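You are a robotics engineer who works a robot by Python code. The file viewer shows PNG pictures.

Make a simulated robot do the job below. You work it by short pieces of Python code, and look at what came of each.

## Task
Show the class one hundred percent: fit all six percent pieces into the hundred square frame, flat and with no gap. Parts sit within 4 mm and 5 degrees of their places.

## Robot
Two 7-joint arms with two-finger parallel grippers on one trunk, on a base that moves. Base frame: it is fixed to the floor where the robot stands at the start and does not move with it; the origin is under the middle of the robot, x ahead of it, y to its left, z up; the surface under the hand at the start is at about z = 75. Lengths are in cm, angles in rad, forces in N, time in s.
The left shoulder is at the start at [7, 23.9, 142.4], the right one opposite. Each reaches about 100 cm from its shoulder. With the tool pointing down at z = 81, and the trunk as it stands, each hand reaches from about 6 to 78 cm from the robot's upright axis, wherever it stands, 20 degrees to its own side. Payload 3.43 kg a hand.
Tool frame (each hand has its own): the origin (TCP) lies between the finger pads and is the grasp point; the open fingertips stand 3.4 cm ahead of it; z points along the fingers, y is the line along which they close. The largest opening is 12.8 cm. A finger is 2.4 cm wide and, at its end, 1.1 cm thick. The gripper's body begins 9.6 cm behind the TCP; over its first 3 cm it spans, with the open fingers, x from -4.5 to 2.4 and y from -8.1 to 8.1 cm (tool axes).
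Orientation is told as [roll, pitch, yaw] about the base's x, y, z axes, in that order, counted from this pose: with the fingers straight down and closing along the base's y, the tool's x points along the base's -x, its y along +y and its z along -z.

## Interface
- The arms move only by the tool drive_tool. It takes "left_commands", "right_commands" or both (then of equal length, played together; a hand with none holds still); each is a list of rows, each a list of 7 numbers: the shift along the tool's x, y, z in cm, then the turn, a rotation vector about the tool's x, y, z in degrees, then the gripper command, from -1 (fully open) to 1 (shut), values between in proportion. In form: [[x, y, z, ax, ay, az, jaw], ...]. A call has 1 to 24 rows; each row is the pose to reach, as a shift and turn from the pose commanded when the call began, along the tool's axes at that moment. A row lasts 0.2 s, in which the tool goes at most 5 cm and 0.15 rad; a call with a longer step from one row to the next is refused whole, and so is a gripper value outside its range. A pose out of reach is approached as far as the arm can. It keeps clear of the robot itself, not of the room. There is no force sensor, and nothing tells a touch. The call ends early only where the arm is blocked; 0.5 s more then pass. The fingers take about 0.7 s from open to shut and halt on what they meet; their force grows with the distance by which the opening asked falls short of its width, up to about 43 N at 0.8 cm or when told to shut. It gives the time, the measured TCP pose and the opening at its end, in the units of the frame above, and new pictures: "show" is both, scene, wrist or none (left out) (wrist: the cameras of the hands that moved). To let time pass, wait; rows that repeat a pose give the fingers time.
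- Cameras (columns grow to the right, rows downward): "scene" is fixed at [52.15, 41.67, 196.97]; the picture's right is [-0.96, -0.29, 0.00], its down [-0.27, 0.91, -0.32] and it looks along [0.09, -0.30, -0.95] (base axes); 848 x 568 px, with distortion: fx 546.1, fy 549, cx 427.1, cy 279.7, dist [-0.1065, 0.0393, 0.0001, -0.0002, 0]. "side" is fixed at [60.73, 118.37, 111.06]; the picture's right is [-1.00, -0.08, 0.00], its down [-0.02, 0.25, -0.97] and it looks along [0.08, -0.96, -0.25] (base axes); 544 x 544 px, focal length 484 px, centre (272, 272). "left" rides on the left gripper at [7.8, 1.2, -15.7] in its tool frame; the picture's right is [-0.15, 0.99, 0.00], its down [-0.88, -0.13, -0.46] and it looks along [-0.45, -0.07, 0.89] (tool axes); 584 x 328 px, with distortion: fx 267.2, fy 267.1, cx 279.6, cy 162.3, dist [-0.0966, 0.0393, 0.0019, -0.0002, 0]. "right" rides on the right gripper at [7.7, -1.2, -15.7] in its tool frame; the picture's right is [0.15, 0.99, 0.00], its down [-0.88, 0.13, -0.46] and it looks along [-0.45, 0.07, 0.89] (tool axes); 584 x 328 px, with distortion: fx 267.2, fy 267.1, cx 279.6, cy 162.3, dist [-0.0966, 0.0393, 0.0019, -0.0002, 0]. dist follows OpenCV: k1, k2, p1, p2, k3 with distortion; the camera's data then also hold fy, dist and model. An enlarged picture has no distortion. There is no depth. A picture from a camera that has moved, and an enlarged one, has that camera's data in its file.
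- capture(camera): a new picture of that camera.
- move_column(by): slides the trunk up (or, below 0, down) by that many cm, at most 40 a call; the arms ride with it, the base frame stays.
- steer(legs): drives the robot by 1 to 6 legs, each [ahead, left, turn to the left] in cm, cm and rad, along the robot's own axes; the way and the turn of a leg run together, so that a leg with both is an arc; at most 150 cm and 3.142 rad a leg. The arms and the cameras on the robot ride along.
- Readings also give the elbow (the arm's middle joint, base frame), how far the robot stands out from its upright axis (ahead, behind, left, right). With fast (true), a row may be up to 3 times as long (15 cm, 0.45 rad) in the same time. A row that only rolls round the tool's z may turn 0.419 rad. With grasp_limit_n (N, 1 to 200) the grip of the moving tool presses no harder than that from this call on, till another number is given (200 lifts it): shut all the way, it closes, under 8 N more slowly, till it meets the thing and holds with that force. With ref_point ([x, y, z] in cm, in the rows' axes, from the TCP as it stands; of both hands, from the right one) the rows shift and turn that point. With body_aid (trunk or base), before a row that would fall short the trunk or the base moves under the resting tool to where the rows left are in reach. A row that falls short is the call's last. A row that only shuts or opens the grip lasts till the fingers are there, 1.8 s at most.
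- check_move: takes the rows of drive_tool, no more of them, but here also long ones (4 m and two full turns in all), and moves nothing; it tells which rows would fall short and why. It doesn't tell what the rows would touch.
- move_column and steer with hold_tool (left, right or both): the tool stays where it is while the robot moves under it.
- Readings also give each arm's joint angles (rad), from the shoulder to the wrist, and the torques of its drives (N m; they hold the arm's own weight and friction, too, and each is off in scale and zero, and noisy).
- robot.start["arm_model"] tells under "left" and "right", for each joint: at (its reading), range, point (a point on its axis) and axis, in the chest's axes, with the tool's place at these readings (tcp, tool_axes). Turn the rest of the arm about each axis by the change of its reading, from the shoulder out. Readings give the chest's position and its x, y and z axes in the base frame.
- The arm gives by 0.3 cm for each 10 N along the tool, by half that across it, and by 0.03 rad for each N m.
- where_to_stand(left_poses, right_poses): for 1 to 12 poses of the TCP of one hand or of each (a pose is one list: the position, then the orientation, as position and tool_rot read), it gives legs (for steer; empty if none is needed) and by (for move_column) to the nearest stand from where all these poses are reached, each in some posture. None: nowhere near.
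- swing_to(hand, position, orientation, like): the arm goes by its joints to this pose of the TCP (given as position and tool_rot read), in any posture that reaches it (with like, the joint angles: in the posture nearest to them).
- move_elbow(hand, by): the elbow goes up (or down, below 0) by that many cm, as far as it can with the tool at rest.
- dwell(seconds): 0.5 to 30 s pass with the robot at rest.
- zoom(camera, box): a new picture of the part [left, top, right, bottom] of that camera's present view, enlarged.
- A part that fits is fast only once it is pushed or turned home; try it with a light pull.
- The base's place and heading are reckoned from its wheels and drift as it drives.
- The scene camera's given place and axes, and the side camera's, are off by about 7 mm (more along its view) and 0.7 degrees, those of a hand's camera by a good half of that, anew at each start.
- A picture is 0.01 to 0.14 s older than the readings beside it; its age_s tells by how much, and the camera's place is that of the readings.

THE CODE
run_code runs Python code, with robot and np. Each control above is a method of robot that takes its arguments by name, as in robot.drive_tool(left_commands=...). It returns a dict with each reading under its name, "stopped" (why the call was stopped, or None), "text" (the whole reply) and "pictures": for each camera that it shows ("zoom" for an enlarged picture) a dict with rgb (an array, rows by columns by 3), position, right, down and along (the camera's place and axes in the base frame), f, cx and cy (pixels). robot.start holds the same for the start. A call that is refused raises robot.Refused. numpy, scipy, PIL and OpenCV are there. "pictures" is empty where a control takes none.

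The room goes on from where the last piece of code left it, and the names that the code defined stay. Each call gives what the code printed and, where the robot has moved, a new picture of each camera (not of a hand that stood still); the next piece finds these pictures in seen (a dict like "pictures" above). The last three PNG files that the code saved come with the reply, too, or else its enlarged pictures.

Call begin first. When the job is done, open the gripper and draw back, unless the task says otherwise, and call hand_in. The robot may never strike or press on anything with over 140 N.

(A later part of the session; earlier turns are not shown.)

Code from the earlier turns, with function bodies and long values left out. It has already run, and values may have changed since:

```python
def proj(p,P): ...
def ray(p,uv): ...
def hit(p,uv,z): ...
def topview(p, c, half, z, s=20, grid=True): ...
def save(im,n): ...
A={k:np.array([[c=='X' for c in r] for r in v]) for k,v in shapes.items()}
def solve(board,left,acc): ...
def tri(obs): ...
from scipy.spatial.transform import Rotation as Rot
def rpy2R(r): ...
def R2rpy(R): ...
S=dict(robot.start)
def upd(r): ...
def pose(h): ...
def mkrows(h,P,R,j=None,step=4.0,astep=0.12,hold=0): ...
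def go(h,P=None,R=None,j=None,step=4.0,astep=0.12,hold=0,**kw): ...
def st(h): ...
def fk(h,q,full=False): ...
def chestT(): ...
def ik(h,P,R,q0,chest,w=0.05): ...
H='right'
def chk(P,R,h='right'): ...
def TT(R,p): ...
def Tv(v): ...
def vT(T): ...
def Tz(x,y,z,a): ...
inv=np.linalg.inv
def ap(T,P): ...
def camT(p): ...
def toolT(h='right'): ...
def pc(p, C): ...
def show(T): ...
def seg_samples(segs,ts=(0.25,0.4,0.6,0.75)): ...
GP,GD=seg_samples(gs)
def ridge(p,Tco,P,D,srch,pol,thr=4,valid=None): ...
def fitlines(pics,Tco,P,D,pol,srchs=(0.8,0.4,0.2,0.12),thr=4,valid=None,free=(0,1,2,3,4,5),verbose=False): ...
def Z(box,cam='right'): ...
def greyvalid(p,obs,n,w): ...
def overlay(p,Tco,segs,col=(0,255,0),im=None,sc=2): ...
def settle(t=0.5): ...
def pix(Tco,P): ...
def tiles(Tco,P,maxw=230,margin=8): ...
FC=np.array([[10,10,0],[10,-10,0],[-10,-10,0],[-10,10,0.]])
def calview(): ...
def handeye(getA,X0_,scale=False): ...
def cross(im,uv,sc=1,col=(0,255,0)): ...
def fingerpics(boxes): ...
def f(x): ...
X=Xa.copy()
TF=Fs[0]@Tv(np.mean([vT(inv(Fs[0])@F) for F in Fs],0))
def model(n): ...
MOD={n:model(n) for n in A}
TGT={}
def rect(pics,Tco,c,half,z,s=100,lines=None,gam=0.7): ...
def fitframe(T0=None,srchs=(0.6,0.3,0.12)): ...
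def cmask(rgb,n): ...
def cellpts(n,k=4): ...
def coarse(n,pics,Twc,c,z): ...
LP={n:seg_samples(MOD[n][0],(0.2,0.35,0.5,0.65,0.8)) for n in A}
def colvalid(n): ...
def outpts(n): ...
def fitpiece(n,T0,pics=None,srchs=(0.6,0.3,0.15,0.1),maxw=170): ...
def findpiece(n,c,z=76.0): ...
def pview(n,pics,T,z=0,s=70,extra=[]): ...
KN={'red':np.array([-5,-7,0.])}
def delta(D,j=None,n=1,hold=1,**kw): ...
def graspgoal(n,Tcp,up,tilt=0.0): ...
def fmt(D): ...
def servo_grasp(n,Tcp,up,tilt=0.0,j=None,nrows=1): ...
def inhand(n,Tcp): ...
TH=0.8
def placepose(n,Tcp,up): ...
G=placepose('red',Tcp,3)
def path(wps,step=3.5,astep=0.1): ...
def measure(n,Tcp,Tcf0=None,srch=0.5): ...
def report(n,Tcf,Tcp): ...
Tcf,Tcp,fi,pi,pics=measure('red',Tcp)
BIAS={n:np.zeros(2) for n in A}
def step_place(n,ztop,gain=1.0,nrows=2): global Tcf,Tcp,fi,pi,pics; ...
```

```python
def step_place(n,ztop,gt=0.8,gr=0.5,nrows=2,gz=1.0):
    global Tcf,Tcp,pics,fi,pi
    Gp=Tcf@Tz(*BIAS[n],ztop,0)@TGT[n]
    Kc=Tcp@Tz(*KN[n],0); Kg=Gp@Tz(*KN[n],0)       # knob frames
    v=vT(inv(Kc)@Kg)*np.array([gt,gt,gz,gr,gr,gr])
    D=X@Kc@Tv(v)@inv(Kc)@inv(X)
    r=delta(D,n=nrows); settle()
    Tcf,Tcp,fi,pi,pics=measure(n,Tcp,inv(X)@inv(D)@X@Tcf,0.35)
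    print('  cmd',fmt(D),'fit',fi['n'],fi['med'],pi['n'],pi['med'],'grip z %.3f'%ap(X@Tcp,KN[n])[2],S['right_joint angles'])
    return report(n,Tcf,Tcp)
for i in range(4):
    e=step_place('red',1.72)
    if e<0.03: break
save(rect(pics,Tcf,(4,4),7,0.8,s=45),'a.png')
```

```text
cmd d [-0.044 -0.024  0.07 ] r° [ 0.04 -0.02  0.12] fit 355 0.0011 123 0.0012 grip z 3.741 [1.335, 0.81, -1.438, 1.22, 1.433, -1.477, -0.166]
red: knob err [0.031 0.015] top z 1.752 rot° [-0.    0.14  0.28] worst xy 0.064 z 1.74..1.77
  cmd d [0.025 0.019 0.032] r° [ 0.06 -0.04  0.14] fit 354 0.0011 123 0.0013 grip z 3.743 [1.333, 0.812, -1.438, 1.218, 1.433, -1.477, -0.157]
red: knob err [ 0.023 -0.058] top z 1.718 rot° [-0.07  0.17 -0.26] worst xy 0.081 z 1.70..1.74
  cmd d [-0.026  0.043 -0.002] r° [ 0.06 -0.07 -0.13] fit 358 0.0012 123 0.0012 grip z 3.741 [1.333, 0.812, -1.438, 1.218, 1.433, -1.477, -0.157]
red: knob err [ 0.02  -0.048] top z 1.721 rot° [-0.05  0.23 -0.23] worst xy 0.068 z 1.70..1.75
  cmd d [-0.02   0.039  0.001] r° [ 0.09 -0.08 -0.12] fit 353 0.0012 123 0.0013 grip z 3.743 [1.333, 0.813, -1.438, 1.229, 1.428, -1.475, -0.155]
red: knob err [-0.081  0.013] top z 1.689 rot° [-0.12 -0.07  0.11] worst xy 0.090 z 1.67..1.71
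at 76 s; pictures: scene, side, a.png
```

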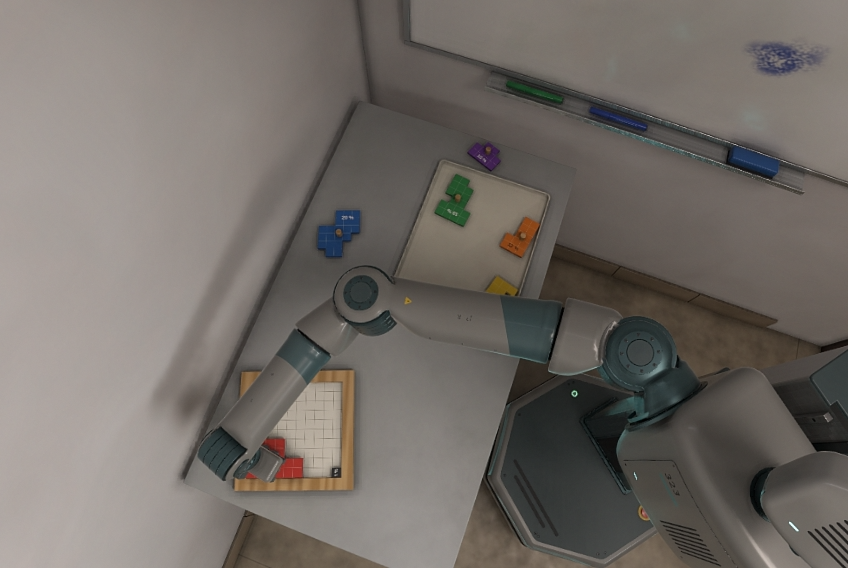

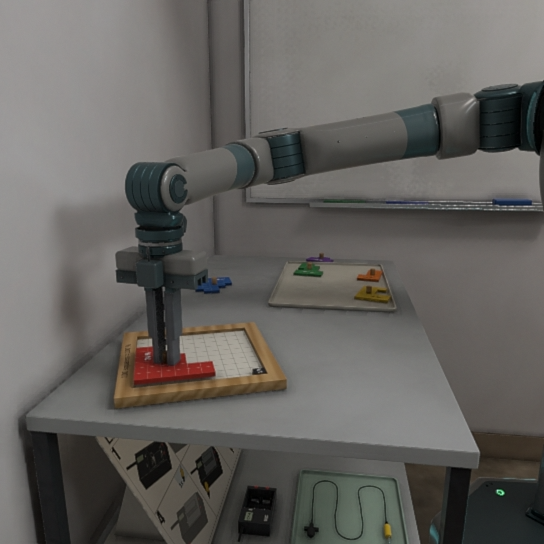

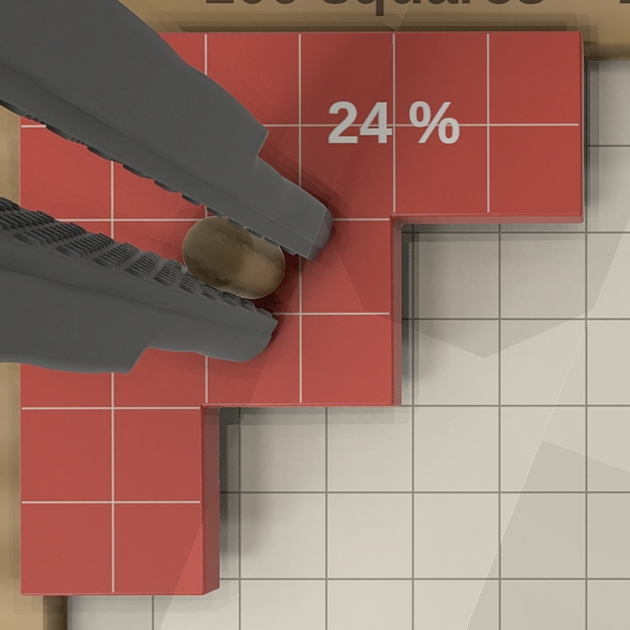

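```python
def step_col(n,by):
    global Tcf,Tcp,pics,fi,pi
    r=upd(robot.move_column(by=float(by))); settle()
    Tcf,Tcp,fi,pi,pics=measure(n,Tcp,Tcf@Tz(0,0,-by,0),0.35)
    print('  col',round(by,3),'fit',fi['n'],fi['med'],pi['n'],pi['med'],'grip z %.3f'%ap(X@Tcp,KN[n])[2],S['right_joint angles'],S['chest position'])
    return report(n,Tcf,Tcp)
try:
    step_col('red',-0.4)
except robot.Refused as e: print('refused',e)
save(rect(pics,Tcf,(4,4),7,0.8,s=45),'a.png')
```

```text
col -0.4 fit 344 0.0011 123 0.0013 grip z 3.743 [1.367, 0.815, -1.489, 1.23, 1.459, -1.457, -0.152] [3.2, 30.09, 115.24]
red: knob err [-0.037  0.065] top z 1.304 rot° [-0.1  -0.09  0.1 ] worst xy 0.074 z 1.28..1.32
at 78 s; pictures: scene, right, left, side, a.png
```

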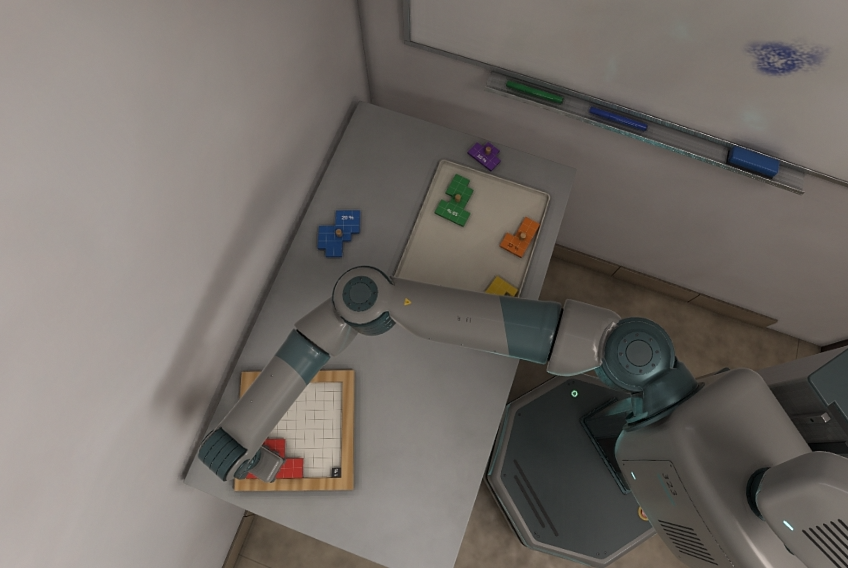

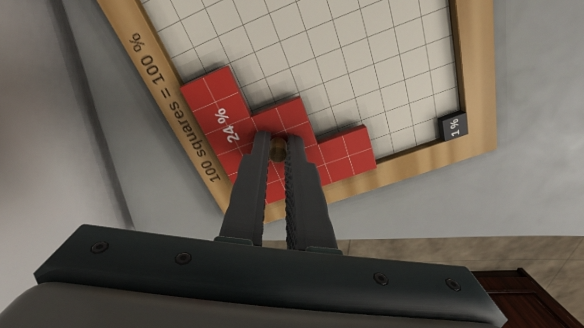

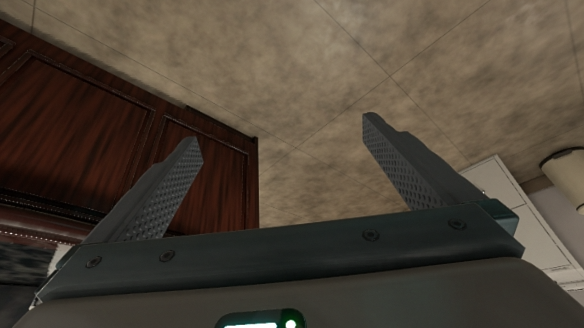

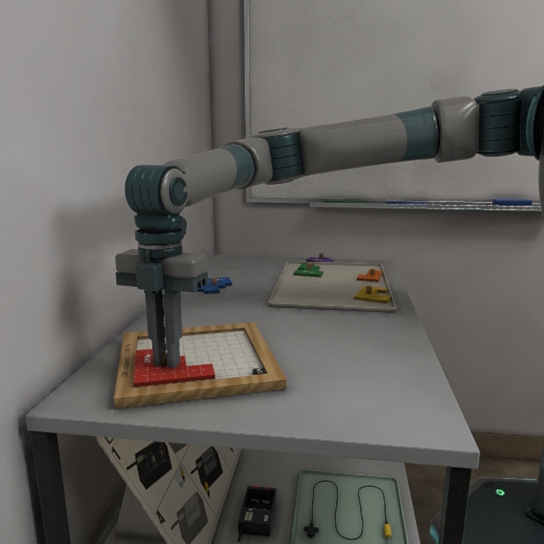

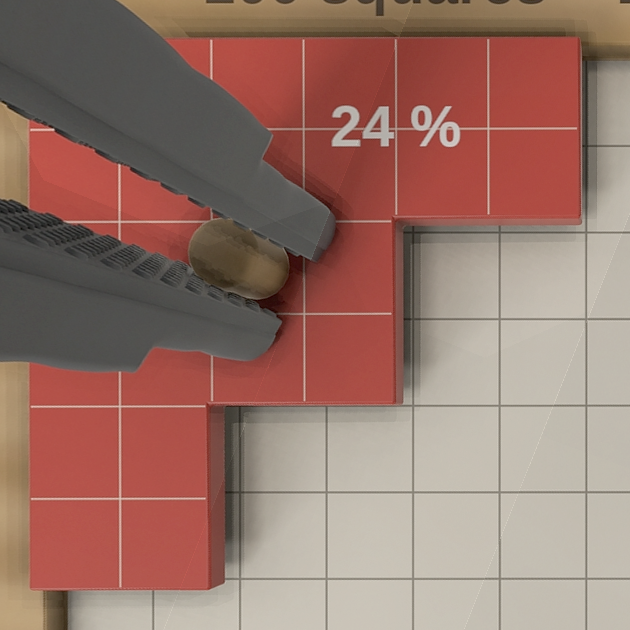

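```python
BIAS['red']=np.array([0.04,0.04])
step_place('red',0.92); step_place('red',0.78)
```

```text
cmd d [-0.012 -0.067  0.384] r° [-0.06 -0.02  0.05] fit 344 0.0013 123 0.0014 grip z 3.743 [1.361, 0.813, -1.489, 1.223, 1.457, -1.452, -0.157]
red: knob err [0.045 0.013] top z 0.949 rot° [-0.11 -0.08  0.12] worst xy 0.060 z 0.93..0.97
  cmd d [-0.014  0.01   0.169] r° [-0.06 -0.03  0.06] fit 338 0.0009 123 0.0013 grip z 3.743 [1.36, 0.812, -1.489, 1.222, 1.456, -1.45, -0.155]
red: knob err [0.032 0.086] top z 0.776 rot° [-0.14 -0.07  0.11] worst xy 0.096 z 0.76..0.80
at 80 s; pictures: scene, right, side, 278_zoom.png, 279_zoom.png, 280_zoom.png
```

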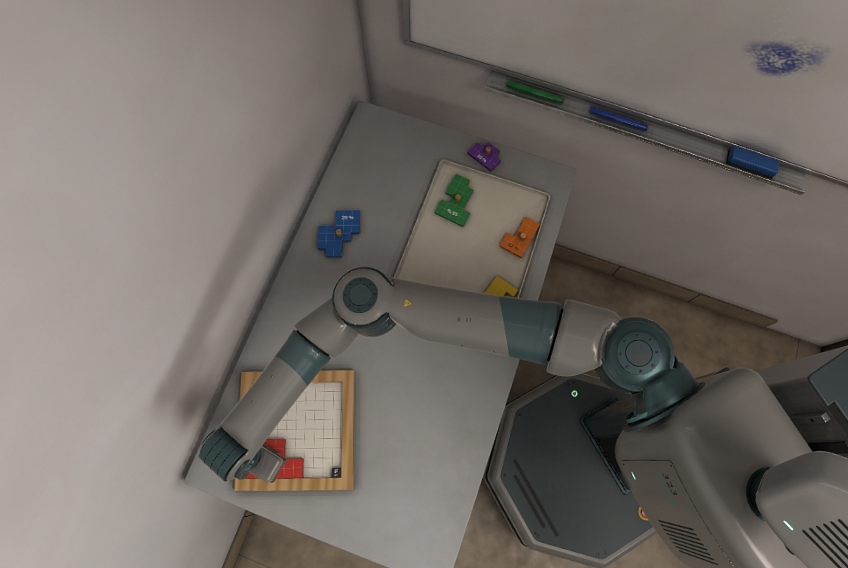

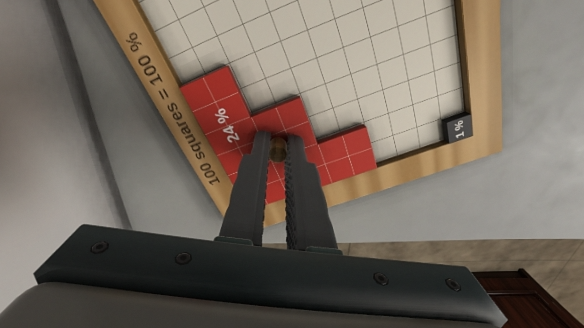

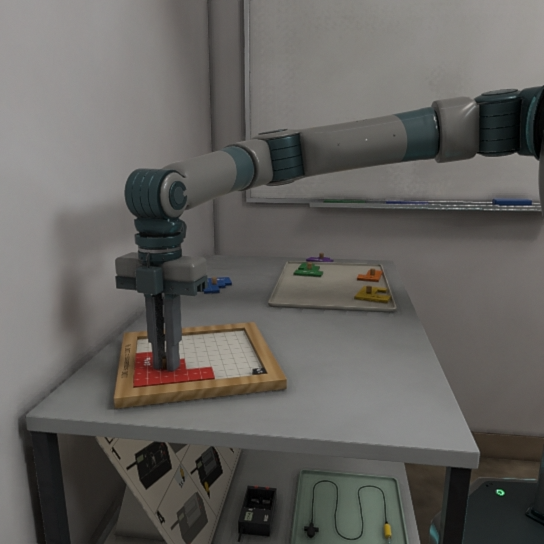

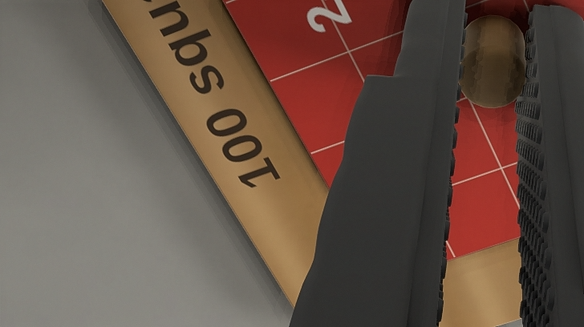

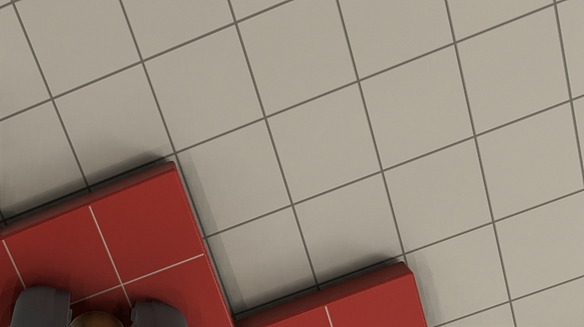

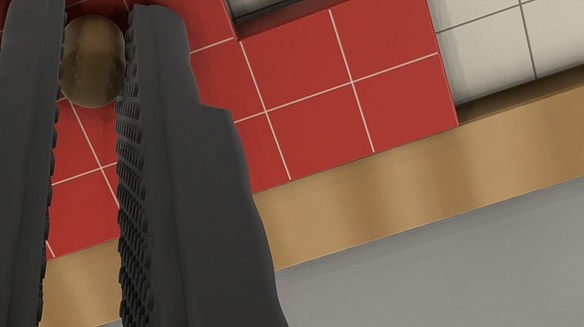

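```python
PL={}
def release(n):
    global Tcf,Tcp,pics,fi,pi
    r=delta(np.eye(4),j=0.55,hold=2); settle()
    Tcf,Tcp,fi,pi,pics=measure(n,Tcp,Tcf,0.3); print('released w',S['right_width']); report(n,Tcf,Tcp)
    Kc=X@Tcf; D=Kc@Tz(0,0,5,0)@inv(Kc)
    r=delta(D,n=5); settle()
    M=inv(X)@inv(D)@X
    Tcf,Tcp,fi,pi,pics=measure(n,M@Tcp,M@Tcf,0.35); report(n,Tcf,Tcp); PL[n]=inv(Tcf)@Tcp
    print('frame',show(toolT()@X@Tcf))
release('red')
save(rect(pics,Tcf,(0,0),11,0.75,s=45),'a.png')
```

```text
released w 2.89
red: knob err [0.03  0.082] top z 0.649 rot° [ 0.03 -0.01  0.12] worst xy 0.093 z 0.65..0.65
red: knob err [0.03  0.083] top z 0.616 rot° [ 0.06 -0.01  0.13] worst xy 0.095 z 0.61..0.62
frame pos [79.472 43.449 76.055] rpy° [ 0.07  0.17 17.75]
at 84 s; pictures: scene, right, side, a.png
```

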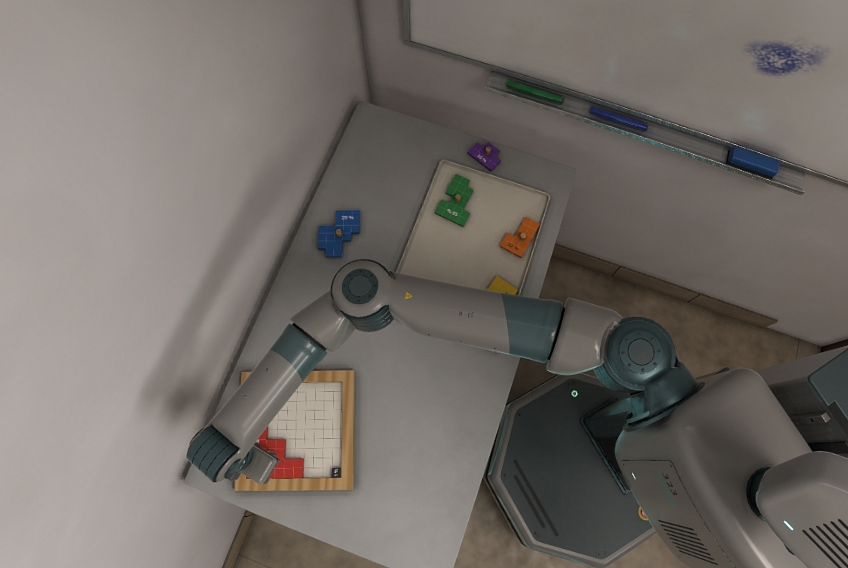

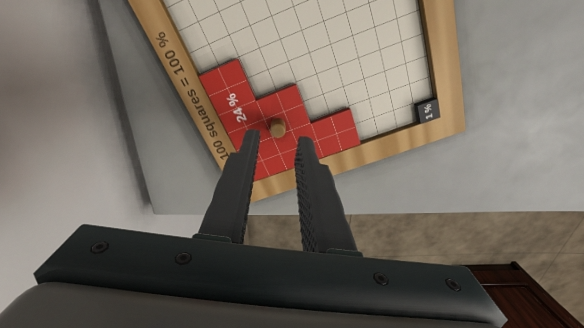

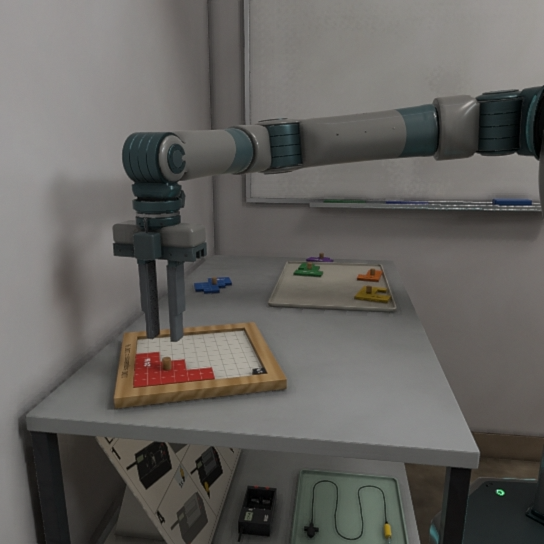

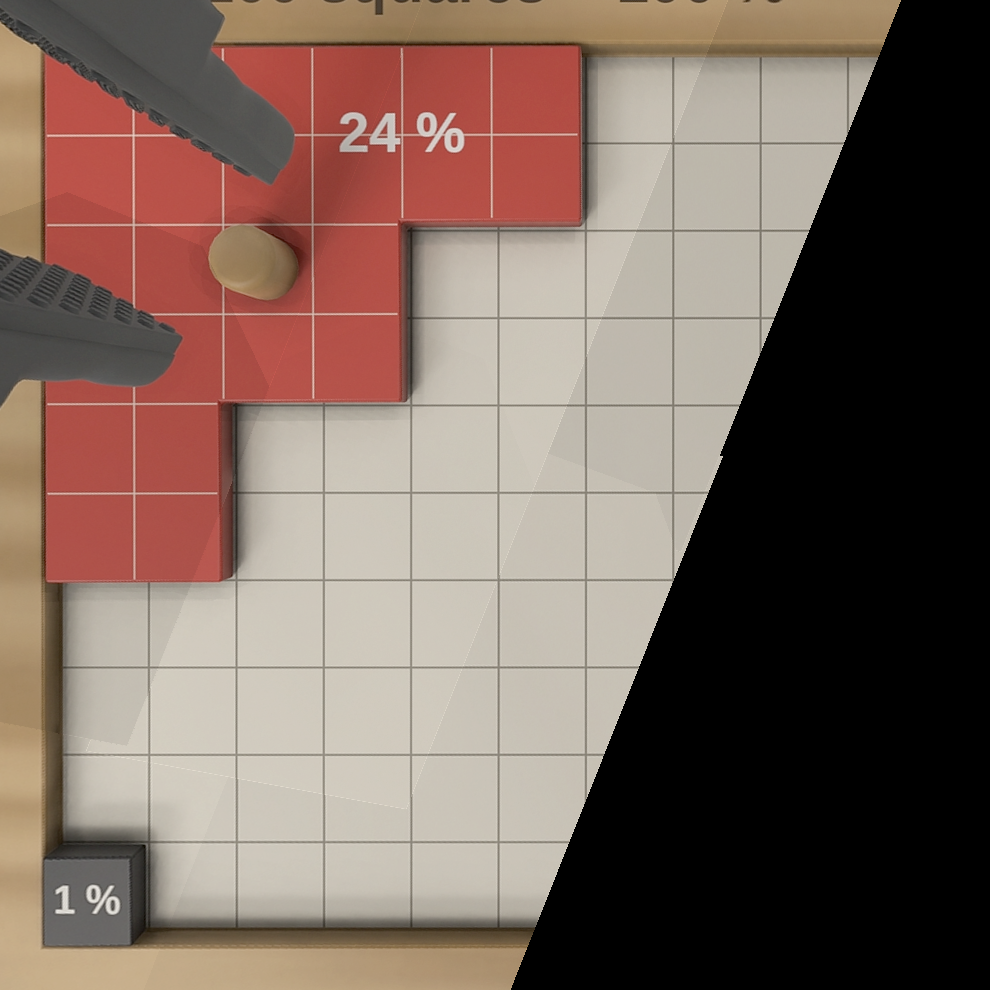

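```python
def setg(g):
    for n in A:
        P,D=seg_samples(MOD[n][0],(0.2,0.35,0.5,0.65,0.8)); h,w=A[n].shape
        P=P.copy(); P[:,0]=-g+P[:,0]*(2*h-2*g)/(2*h); P[:,1]=-g+P[:,1]*(2*w-2*g)/(2*w); LP[n]=(P,D)
views=[(Tcf,Tcp,pics)]
for P,y in [([80,46,100],0.3),([82,47,86],-0.7)]:
    ok=path([(P,rpy2R([0,0,y]))]); r=go(H,j=-1,hold=2); settle()
    T0=inv(toolT()@X)@TF
    Tcf,Tcp,fi,pi,pics=measure('red',T0@PL['red']@Tz(0,0,0.1,0),T0,0.6); views.append((Tcf,Tcp,pics))
for g in (0,0.04,0.05,0.06):
    setg(g); print('g',g)
    for Tcf,Tcp,pics in views:
        T,info,_=fitpiece('red',Tcp,pics=pics,srchs=(0.2,0.1,0.1)); print('   ',inv(Tcf)[:3,3].round(1),info['med'],end=' '); report('red',Tcf,T)
```

```text
right [80.0, 45.9, 100.02] [0.0, -0.001, 0.296] w 2.89 q [1.585, 0.932, -1.36, 1.445, 1.548, -1.787, 0.998] elbow [67.52, 14.58, 116.64] t 86.3
right [82.11, 46.93, 86.12] [0.006, -0.004, -0.703] w 12.81 q [1.391, 0.899, -1.419, 1.356, 1.454, -1.552, 1.939] elbow [67.29, 15.8, 110.97] t 90.7
g 0
    [ 1.7 -2.8 25.3] 0.0018 red: knob err [0.031 0.082] top z 0.614 rot° [ 0.04 -0.01  0.13] worst xy 0.093 z 0.61..0.62
    [-7.2  1.3 39.7] 0.0019 red: knob err [0.105 0.047] top z 0.480 rot° [-0.02  0.25  0.13] worst xy 0.121 z 0.46..0.51
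    [-2.   9.4 25.8] 0.0016 red: knob err [ 0.057 -0.013] top z 0.615 rot° [0.06 0.02 0.14] worst xy 0.074 z 0.61..0.62
g 0.04
    [ 1.7 -2.8 25.3] 0.0018 red: knob err [0.016 0.036] top z 0.778 rot° [ 0.04 -0.01  0.13] worst xy 0.047 z 0.77..0.78
    [-7.2  1.3 39.7] 0.0019 red: knob err [0.03  0.029] top z 0.742 rot° [-0.02  0.25  0.13] worst xy 0.045 z 0.72..0.77
    [-2.   9.4 25.8] 0.0016 red: knob err [0.017 0.023] top z 0.783 rot° [0.06 0.02 0.14] worst xy 0.035 z 0.77..0.79
g 0.05
    [ 1.7 -2.8 25.3] 0.0018 red: knob err [0.012 0.025] top z 0.819 rot° [ 0.04 -0.01  0.13] worst xy 0.036 z 0.81..0.82
    [-7.2  1.3 39.7] 0.0019 red: knob err [0.011 0.024] top z 0.807 rot° [-0.02  0.25  0.13] worst xy 0.035 z 0.78..0.84
    [-2.   9.4 25.8] 0.0016 red: knob err [0.007 0.032] top z 0.825 rot° [0.06 0.02 0.14] worst xy 0.044 z 0.82..0.83
g 0.06
    [ 1.7 -2.8 25.3] 0.0018 red: knob err [0.008 0.014] top z 0.860 rot° [ 0.04 -0.01  0.13] worst xy 0.025 z 0.86..0.86
    [-7.2  1.3 39.7] 0.0019 red: knob err [-0.008  0.019] top z 0.873 rot° [-0.02  0.25  0.13] worst xy 0.031 z 0.85..0.90
    [-2.   9.4 25.8] 0.0016 red: knob err [-0.003  0.041] top z 0.867 rot° [0.06 0.02 0.14] worst xy 0.053 z 0.86..0.88
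at 92 s; pictures: scene, right, side, 319_zoom.png, 320_zoom.png, 321_zoom.png
```

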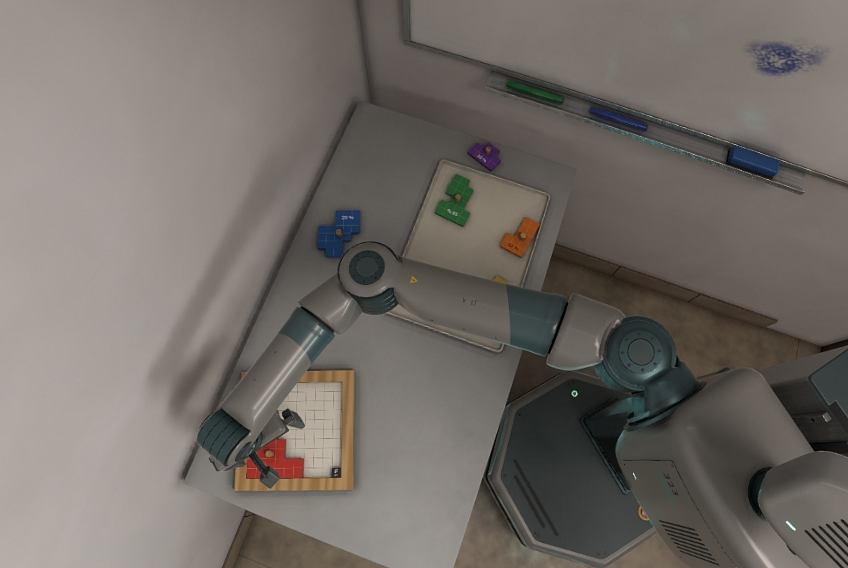

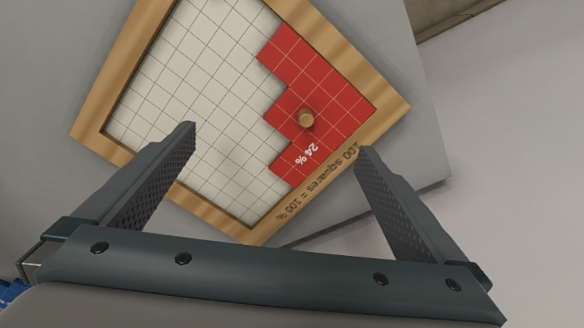

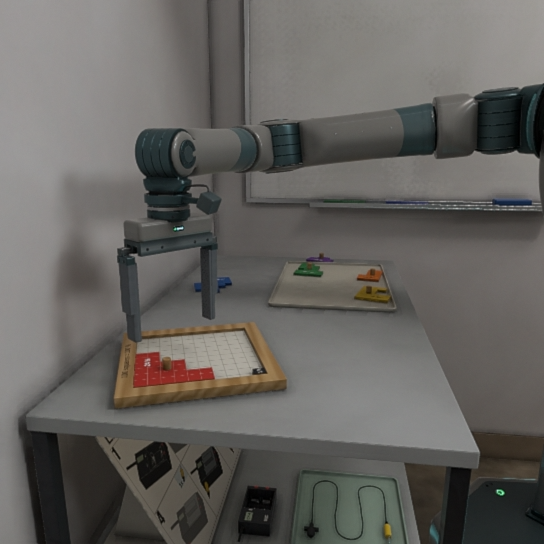

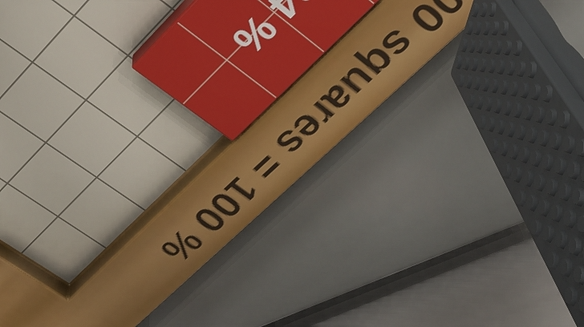

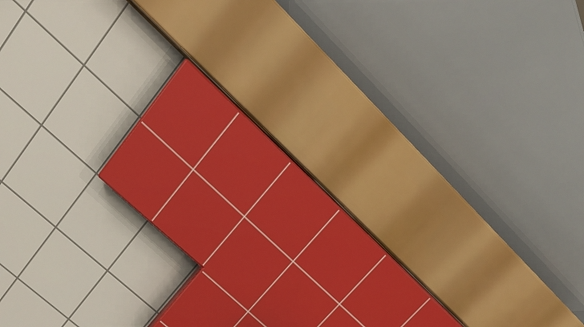

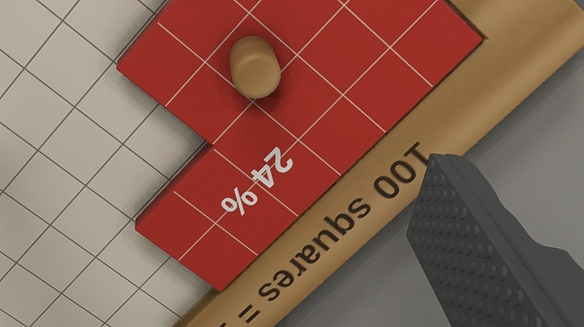

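```python
setg(0.048)
T,info,_=fitpiece('red',views[0][1],pics=views[0][2],srchs=(0.2,0.1,0.1)); PL['red']=inv(views[0][0])@T
ok=path([([76,36,89],rpy2R([0,0,0.0])),([62,15,89],rpy2R([0,0,0.6]))])
print(chk([46,3,86],rpy2R([0,0,0.8]))); print(chk([47,3.5,79.5],rpy2R([0,0,0.8])))
settle()
Tcp,info,pics=fitpiece('red',inv(toolT()@X)@TF@PL['red']) if False else (None,None,None)
```

```text
right [76.0, 36.09, 88.9] [0.003, 0.002, 0.003] w 12.81 q [1.368, 1.196, -1.381, 1.768, 1.497, -1.581, 1.349] elbow [65.56, 3.54, 112.38] t 93.9
right [61.82, 14.9, 89.0] [0.004, 0.003, 0.601] w 12.81 q [1.326, 1.806, -1.457, 2.328, 1.529, -1.44, 0.712] elbow [49.96, -16.83, 117.21] t 96.1
right hand would fall short: row 2, 3, 4 (row 2: joint 4 at its end (1 is at the shoulder); short by 0.6 cm and 0.0 rad; the last pose is in reach with the trunk moved by 15.0 cm; with body_aid the robot looks for a place from which the rows are in reach)
right hand would fall short: row 3, 4 (row 3: joint 4 at its end (1 is at the shoulder); short by 3.6 cm and 0.035 rad; the last pose is in reach with the trunk moved by 5.0 cm; with body_aid the robot looks for a place from which the rows are in reach)
at 97 s; pictures: scene, right, side
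```

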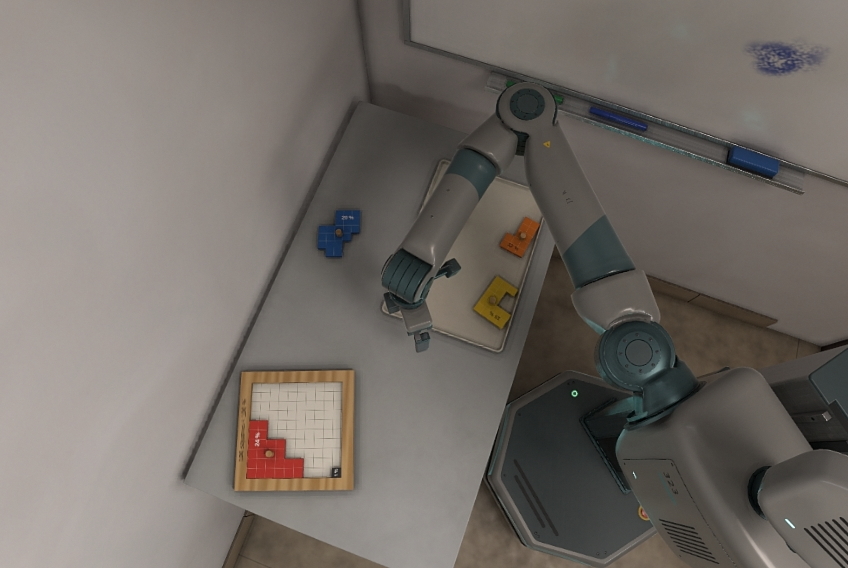

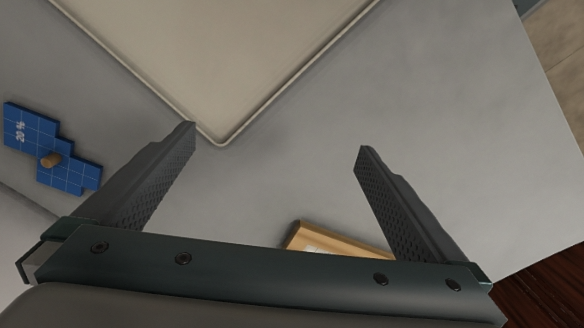

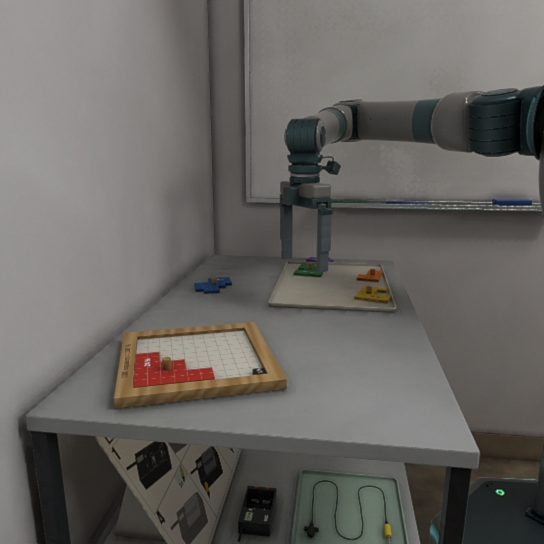

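```python
r=upd(robot.move_column(by=18,hold_tool='right')); st(H)
ok=path([([46.5,2.5,85],rpy2R([0,0,0.8]))]); settle()
Tcp,info,pics=findpiece('yellow',(46.5,3))
save(pview('yellow',pics,Tcp,s=90),'a.png'); print('cam in piece',inv(Tcp)[:3,3])
```

```text
right [61.79, 14.87, 89.0] [0.003, 0.005, 0.599] w 12.81 q [1.07, 1.628, -1.765, 2.168, 1.162, -0.993, 0.845] elbow [55.45, -12.26, 132.15] t 100.2
right [46.52, 2.56, 85.1] [-0.002, -0.003, 0.799] w 12.81 q [0.958, 1.81, -2.22, 2.363, 0.496, -0.712, 1.019] elbow [49.63, -17.17, 136.01] t 101.9
yellow coarse pos [49.847  6.63  76.   ] rpy° [  0.   0. -20.] 
  fine pos [49.875  6.666 76.151] rpy° [ -0.2    0.13 -19.77] 85 0.001
cam in piece [ -4.3819781 -13.3030481  24.6860135]
at 102 s; pictures: scene, right, left, side, a.png
```

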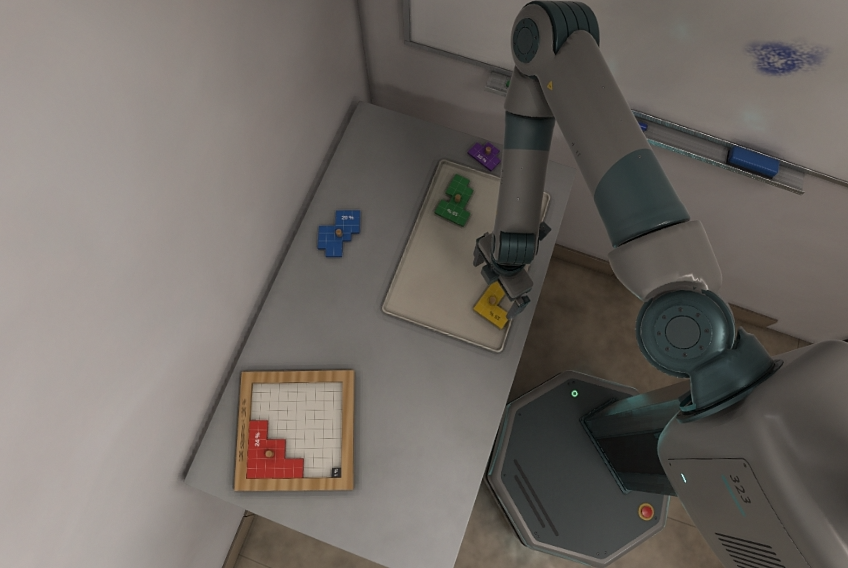

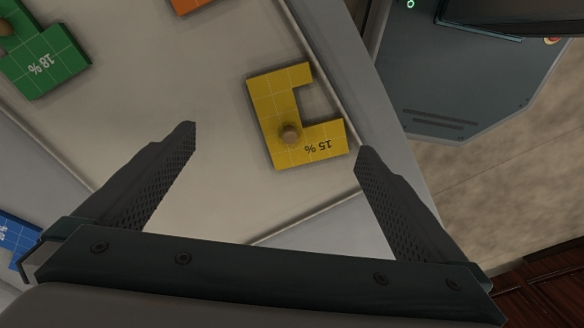

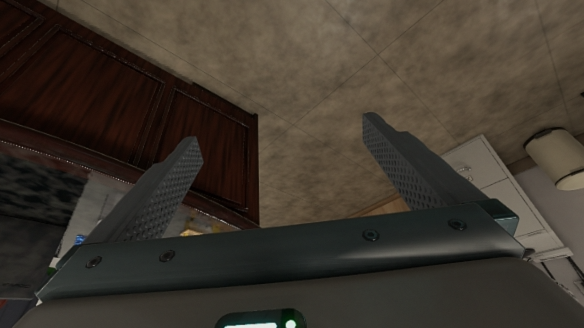

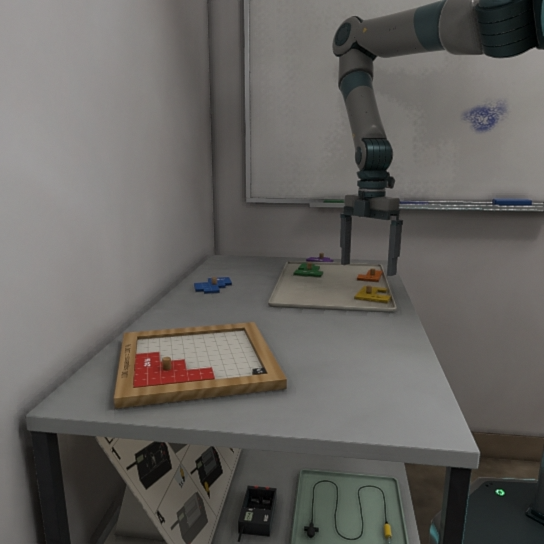

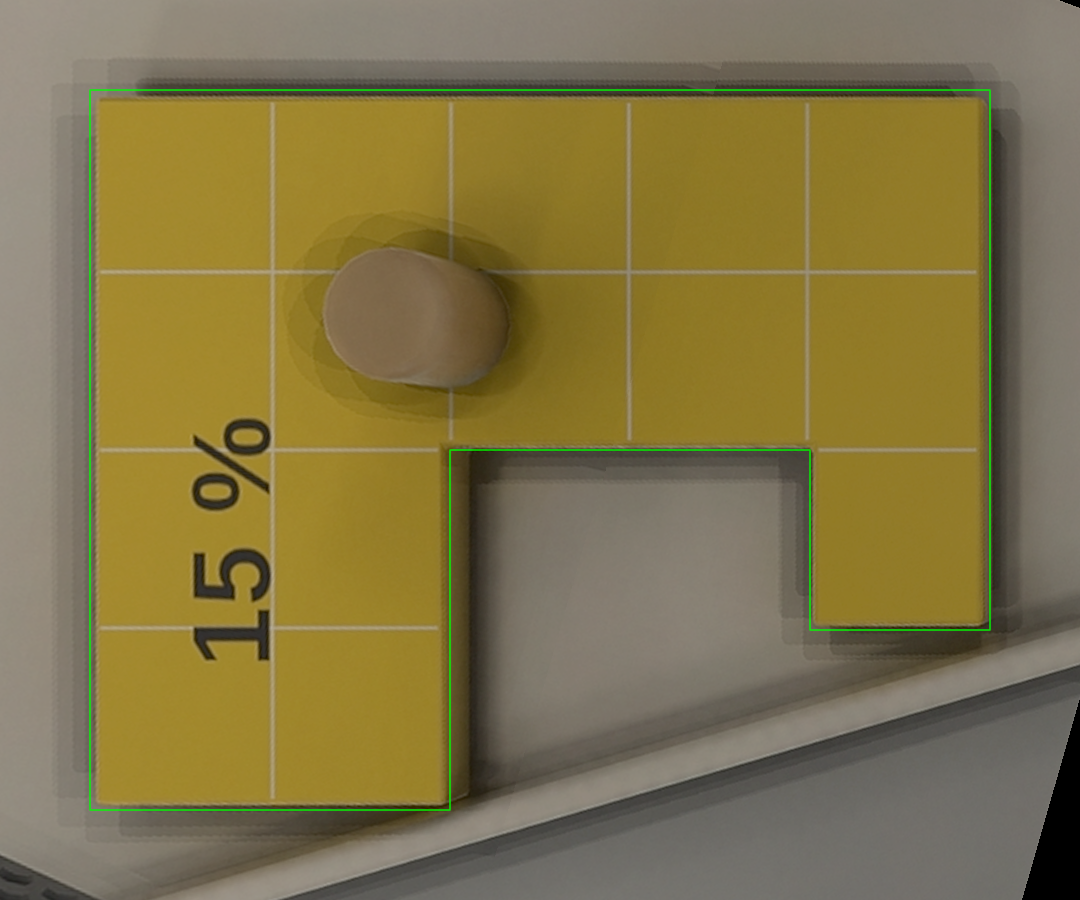

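```python
KN['yellow']=np.array([-2.62,-3.98,0])
Tcp,pics=servo_grasp('yellow',Tcp,2.6,j=0.5,nrows=4)
Tcp,pics=servo_grasp('yellow',Tcp,0.35,nrows=4)
save(Z([190,70,370,200])['rgb'],'a.png')
```

```text
moved d [-0.632  1.186  2.96 ] r° [-0.03  0.29  0.  ] | left d [ 0.077  0.063 -0.097] r° [ 0.2  -0.07  0.  ] 82 0.0013 [46.15, 3.74, 82.06] 8.76
moved d [0.075 0.056 2.153] r° [ 0.2  -0.07  0.  ] | left d [-0.037  0.01   0.046] r° [-0.19  0.52  0.  ] 66 0.0011 [46.04, 3.71, 79.9] 3.97
at 107 s; pictures: scene, right, side, a.png
```

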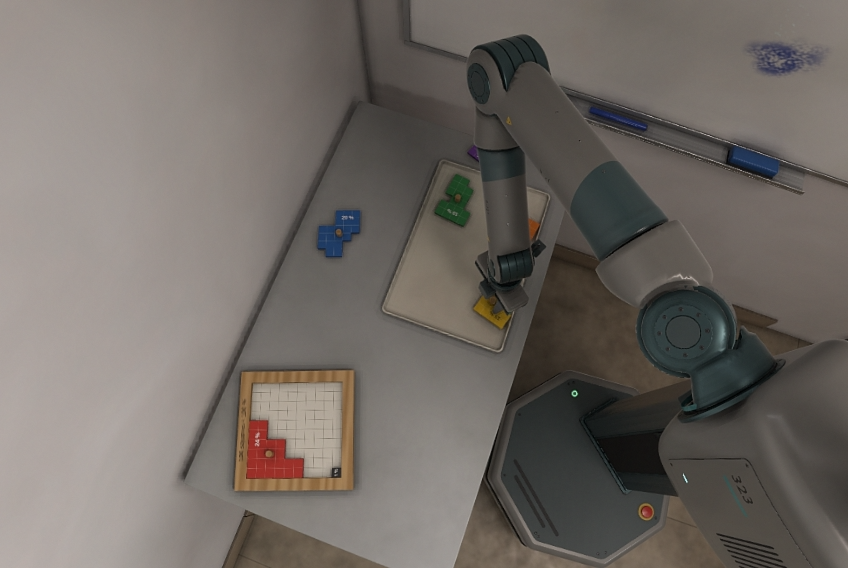

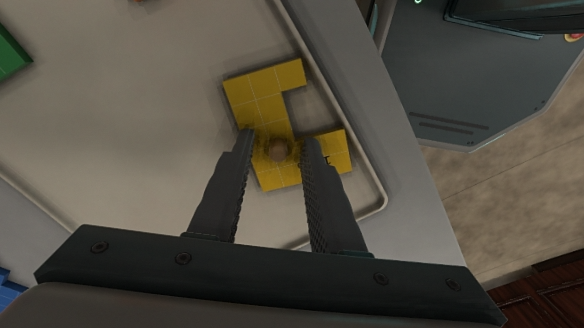

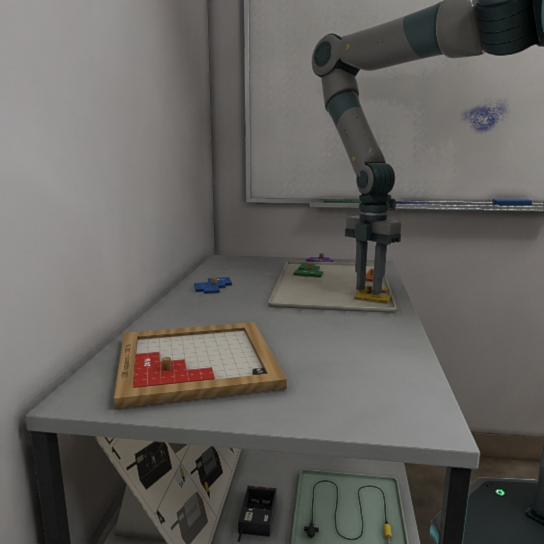

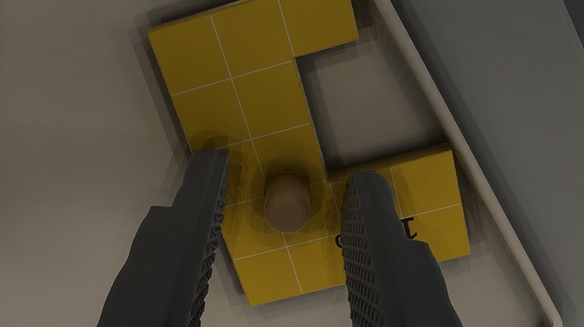

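```python
_ridge=ridge
def ridge(p,Tco,P,D,srch,pol,thr=4,valid=None):
    key='_gp' if pol>0 else '_gn'
    if key not in p:
        f_=p['rgb'].astype(np.float32); p[key]=(0.5*f_.min(2)+0.5*f_.mean(2)) if pol>0 else f_.mean(2)
    p['_g']=p[key]
    return _ridge(p,Tco,P,D,srch,pol,thr,valid)
def grip(n):
    global Tcp,pics
    r=delta(np.eye(4),j=1,hold=2,grasp_limit_n=20); settle(1.0)
    Tcp,pics=inhand(n,Tcp)
    Kc=X@Tcp; r=delta(Kc@Tz(0,0,4,0)@inv(Kc),n=6); settle()
    Tcp,pics=inhand(n,Tcp); st(H)
    save(Z([190,50,370,200])['rgb'],'a.png')
grip('yellow')
```

```text
knob in tool [-0.033 -0.001  3.78 ] normal [ 0.04 -0.2 ] yaw -114.37 62 0.0011 w 1.26
knob in tool [-0.034 -0.002  3.782] normal [ 0.06 -0.18] yaw -114.37 63 0.0017 w 1.26
right [46.13, 3.74, 83.81] [-0.005, 0.005, 0.797] w 1.26 q [0.897, 1.703, -2.222, 2.334, 0.389, -0.723, 1.178] elbow [52.18, -15.03, 135.08] t 112.6
at 113 s; pictures: scene, right, side, a.png
```

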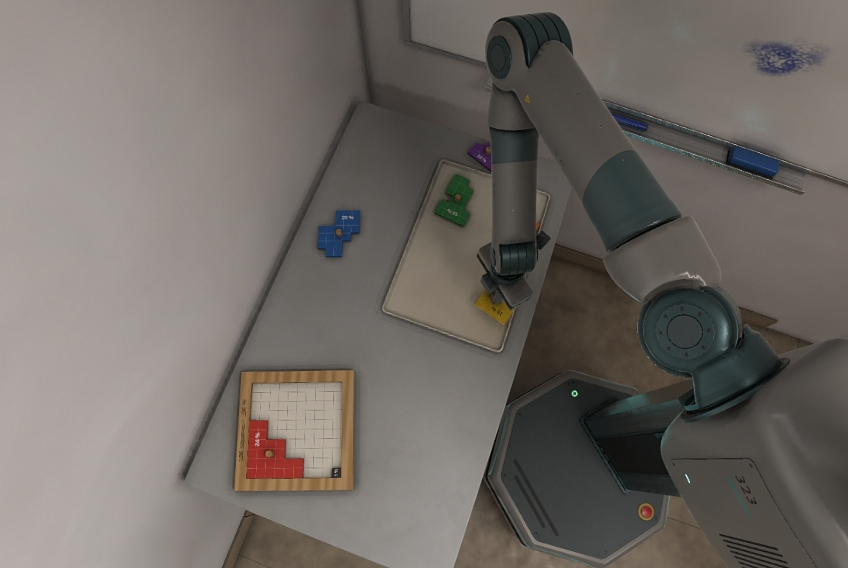

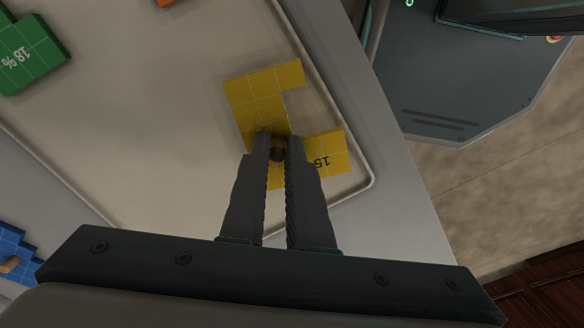

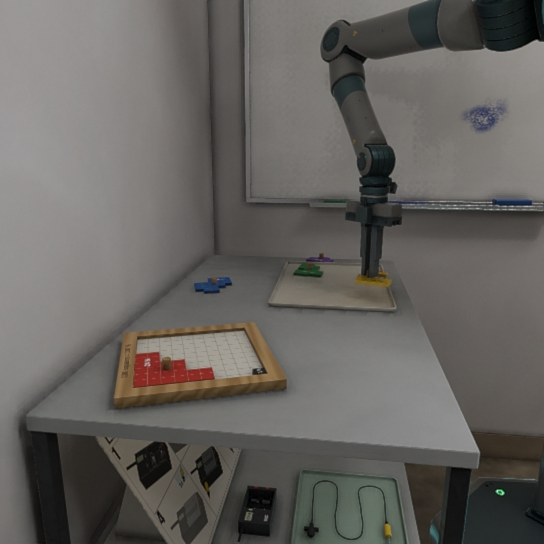

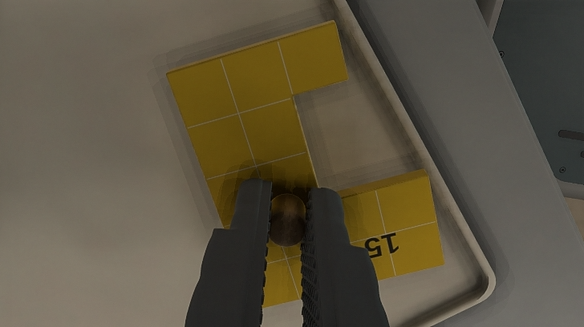

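```python
G=placepose('yellow',Tcp,3); print(G[:3,3],R2rpy(G[:3,:3]))
ok=path([([48,4,87],rpy2R([0,0,0.8])),([68,20,87],rpy2R([0,0,0.2]))])
r=upd(robot.move_column(by=-17,hold_tool='right')); st(H)
ok=path([([G[0,3]-1,G[1,3]-1,87],G[:3,:3]),(G[:3,3],G[:3,:3])]); settle()
Tcf,Tcp,fi,pi,pics=measure('yellow',Tcp); print(fi['n'],fi['med'],pi['n'],pi['med'],show(toolT()@X@Tcf)); report('yellow',Tcf,Tcp)
save(rect(pics,Tcf,(0,0),11,0.8,s=45),'a.png')
```

```text
[87.40835343 38.22316988 83.62965414] [-0.00235882  0.00114885 -0.11741553]
right [47.74, 4.16, 87.15] [-0.001, -0.006, 0.799] w 1.26 q [0.883, 1.798, -2.093, 2.372, 0.56, -0.73, 1.002] elbow [50.37, -16.38, 137.66] t 113.6
right [68.06, 19.86, 86.84] [0.0, -0.002, 0.205] w 1.26 q [1.155, 1.447, -1.826, 1.941, 1.236, -0.976, 1.189] elbow [59.71, -6.48, 130.31] t 116.1
right [68.1, 19.87, 86.75] [0.0, 0.005, 0.206] w 1.26 q [1.354, 1.607, -1.573, 2.119, 1.466, -1.382, 1.105] elbow [56.28, -11.0, 117.36] t 119.1
right [86.21, 37.18, 87.25] [-0.005, 0.0, -0.117] w 1.26 q [1.443, 1.054, -1.538, 1.328, 1.524, -1.484, 1.18] elbow [66.63, 9.54, 114.21] t 121.3
right [87.51, 38.1, 83.57] [0.003, -0.002, -0.119] w 1.26 q [1.382, 1.011, -1.534, 1.241, 1.515, -1.417, 1.138] elbow [66.99, 11.46, 112.49] t 122.2
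214 0.001 62 0.0013 pos [79.448 43.312 76.098] rpy° [ 0.22 -0.12 17.66]
yellow: knob err [ 0.138 -0.013] top z 3.683 rot° [ 0.05 -0.18 -0.09] worst xy 0.147 z 3.66..3.70
at 123 s; pictures: scene, right, left, side, a.png
```

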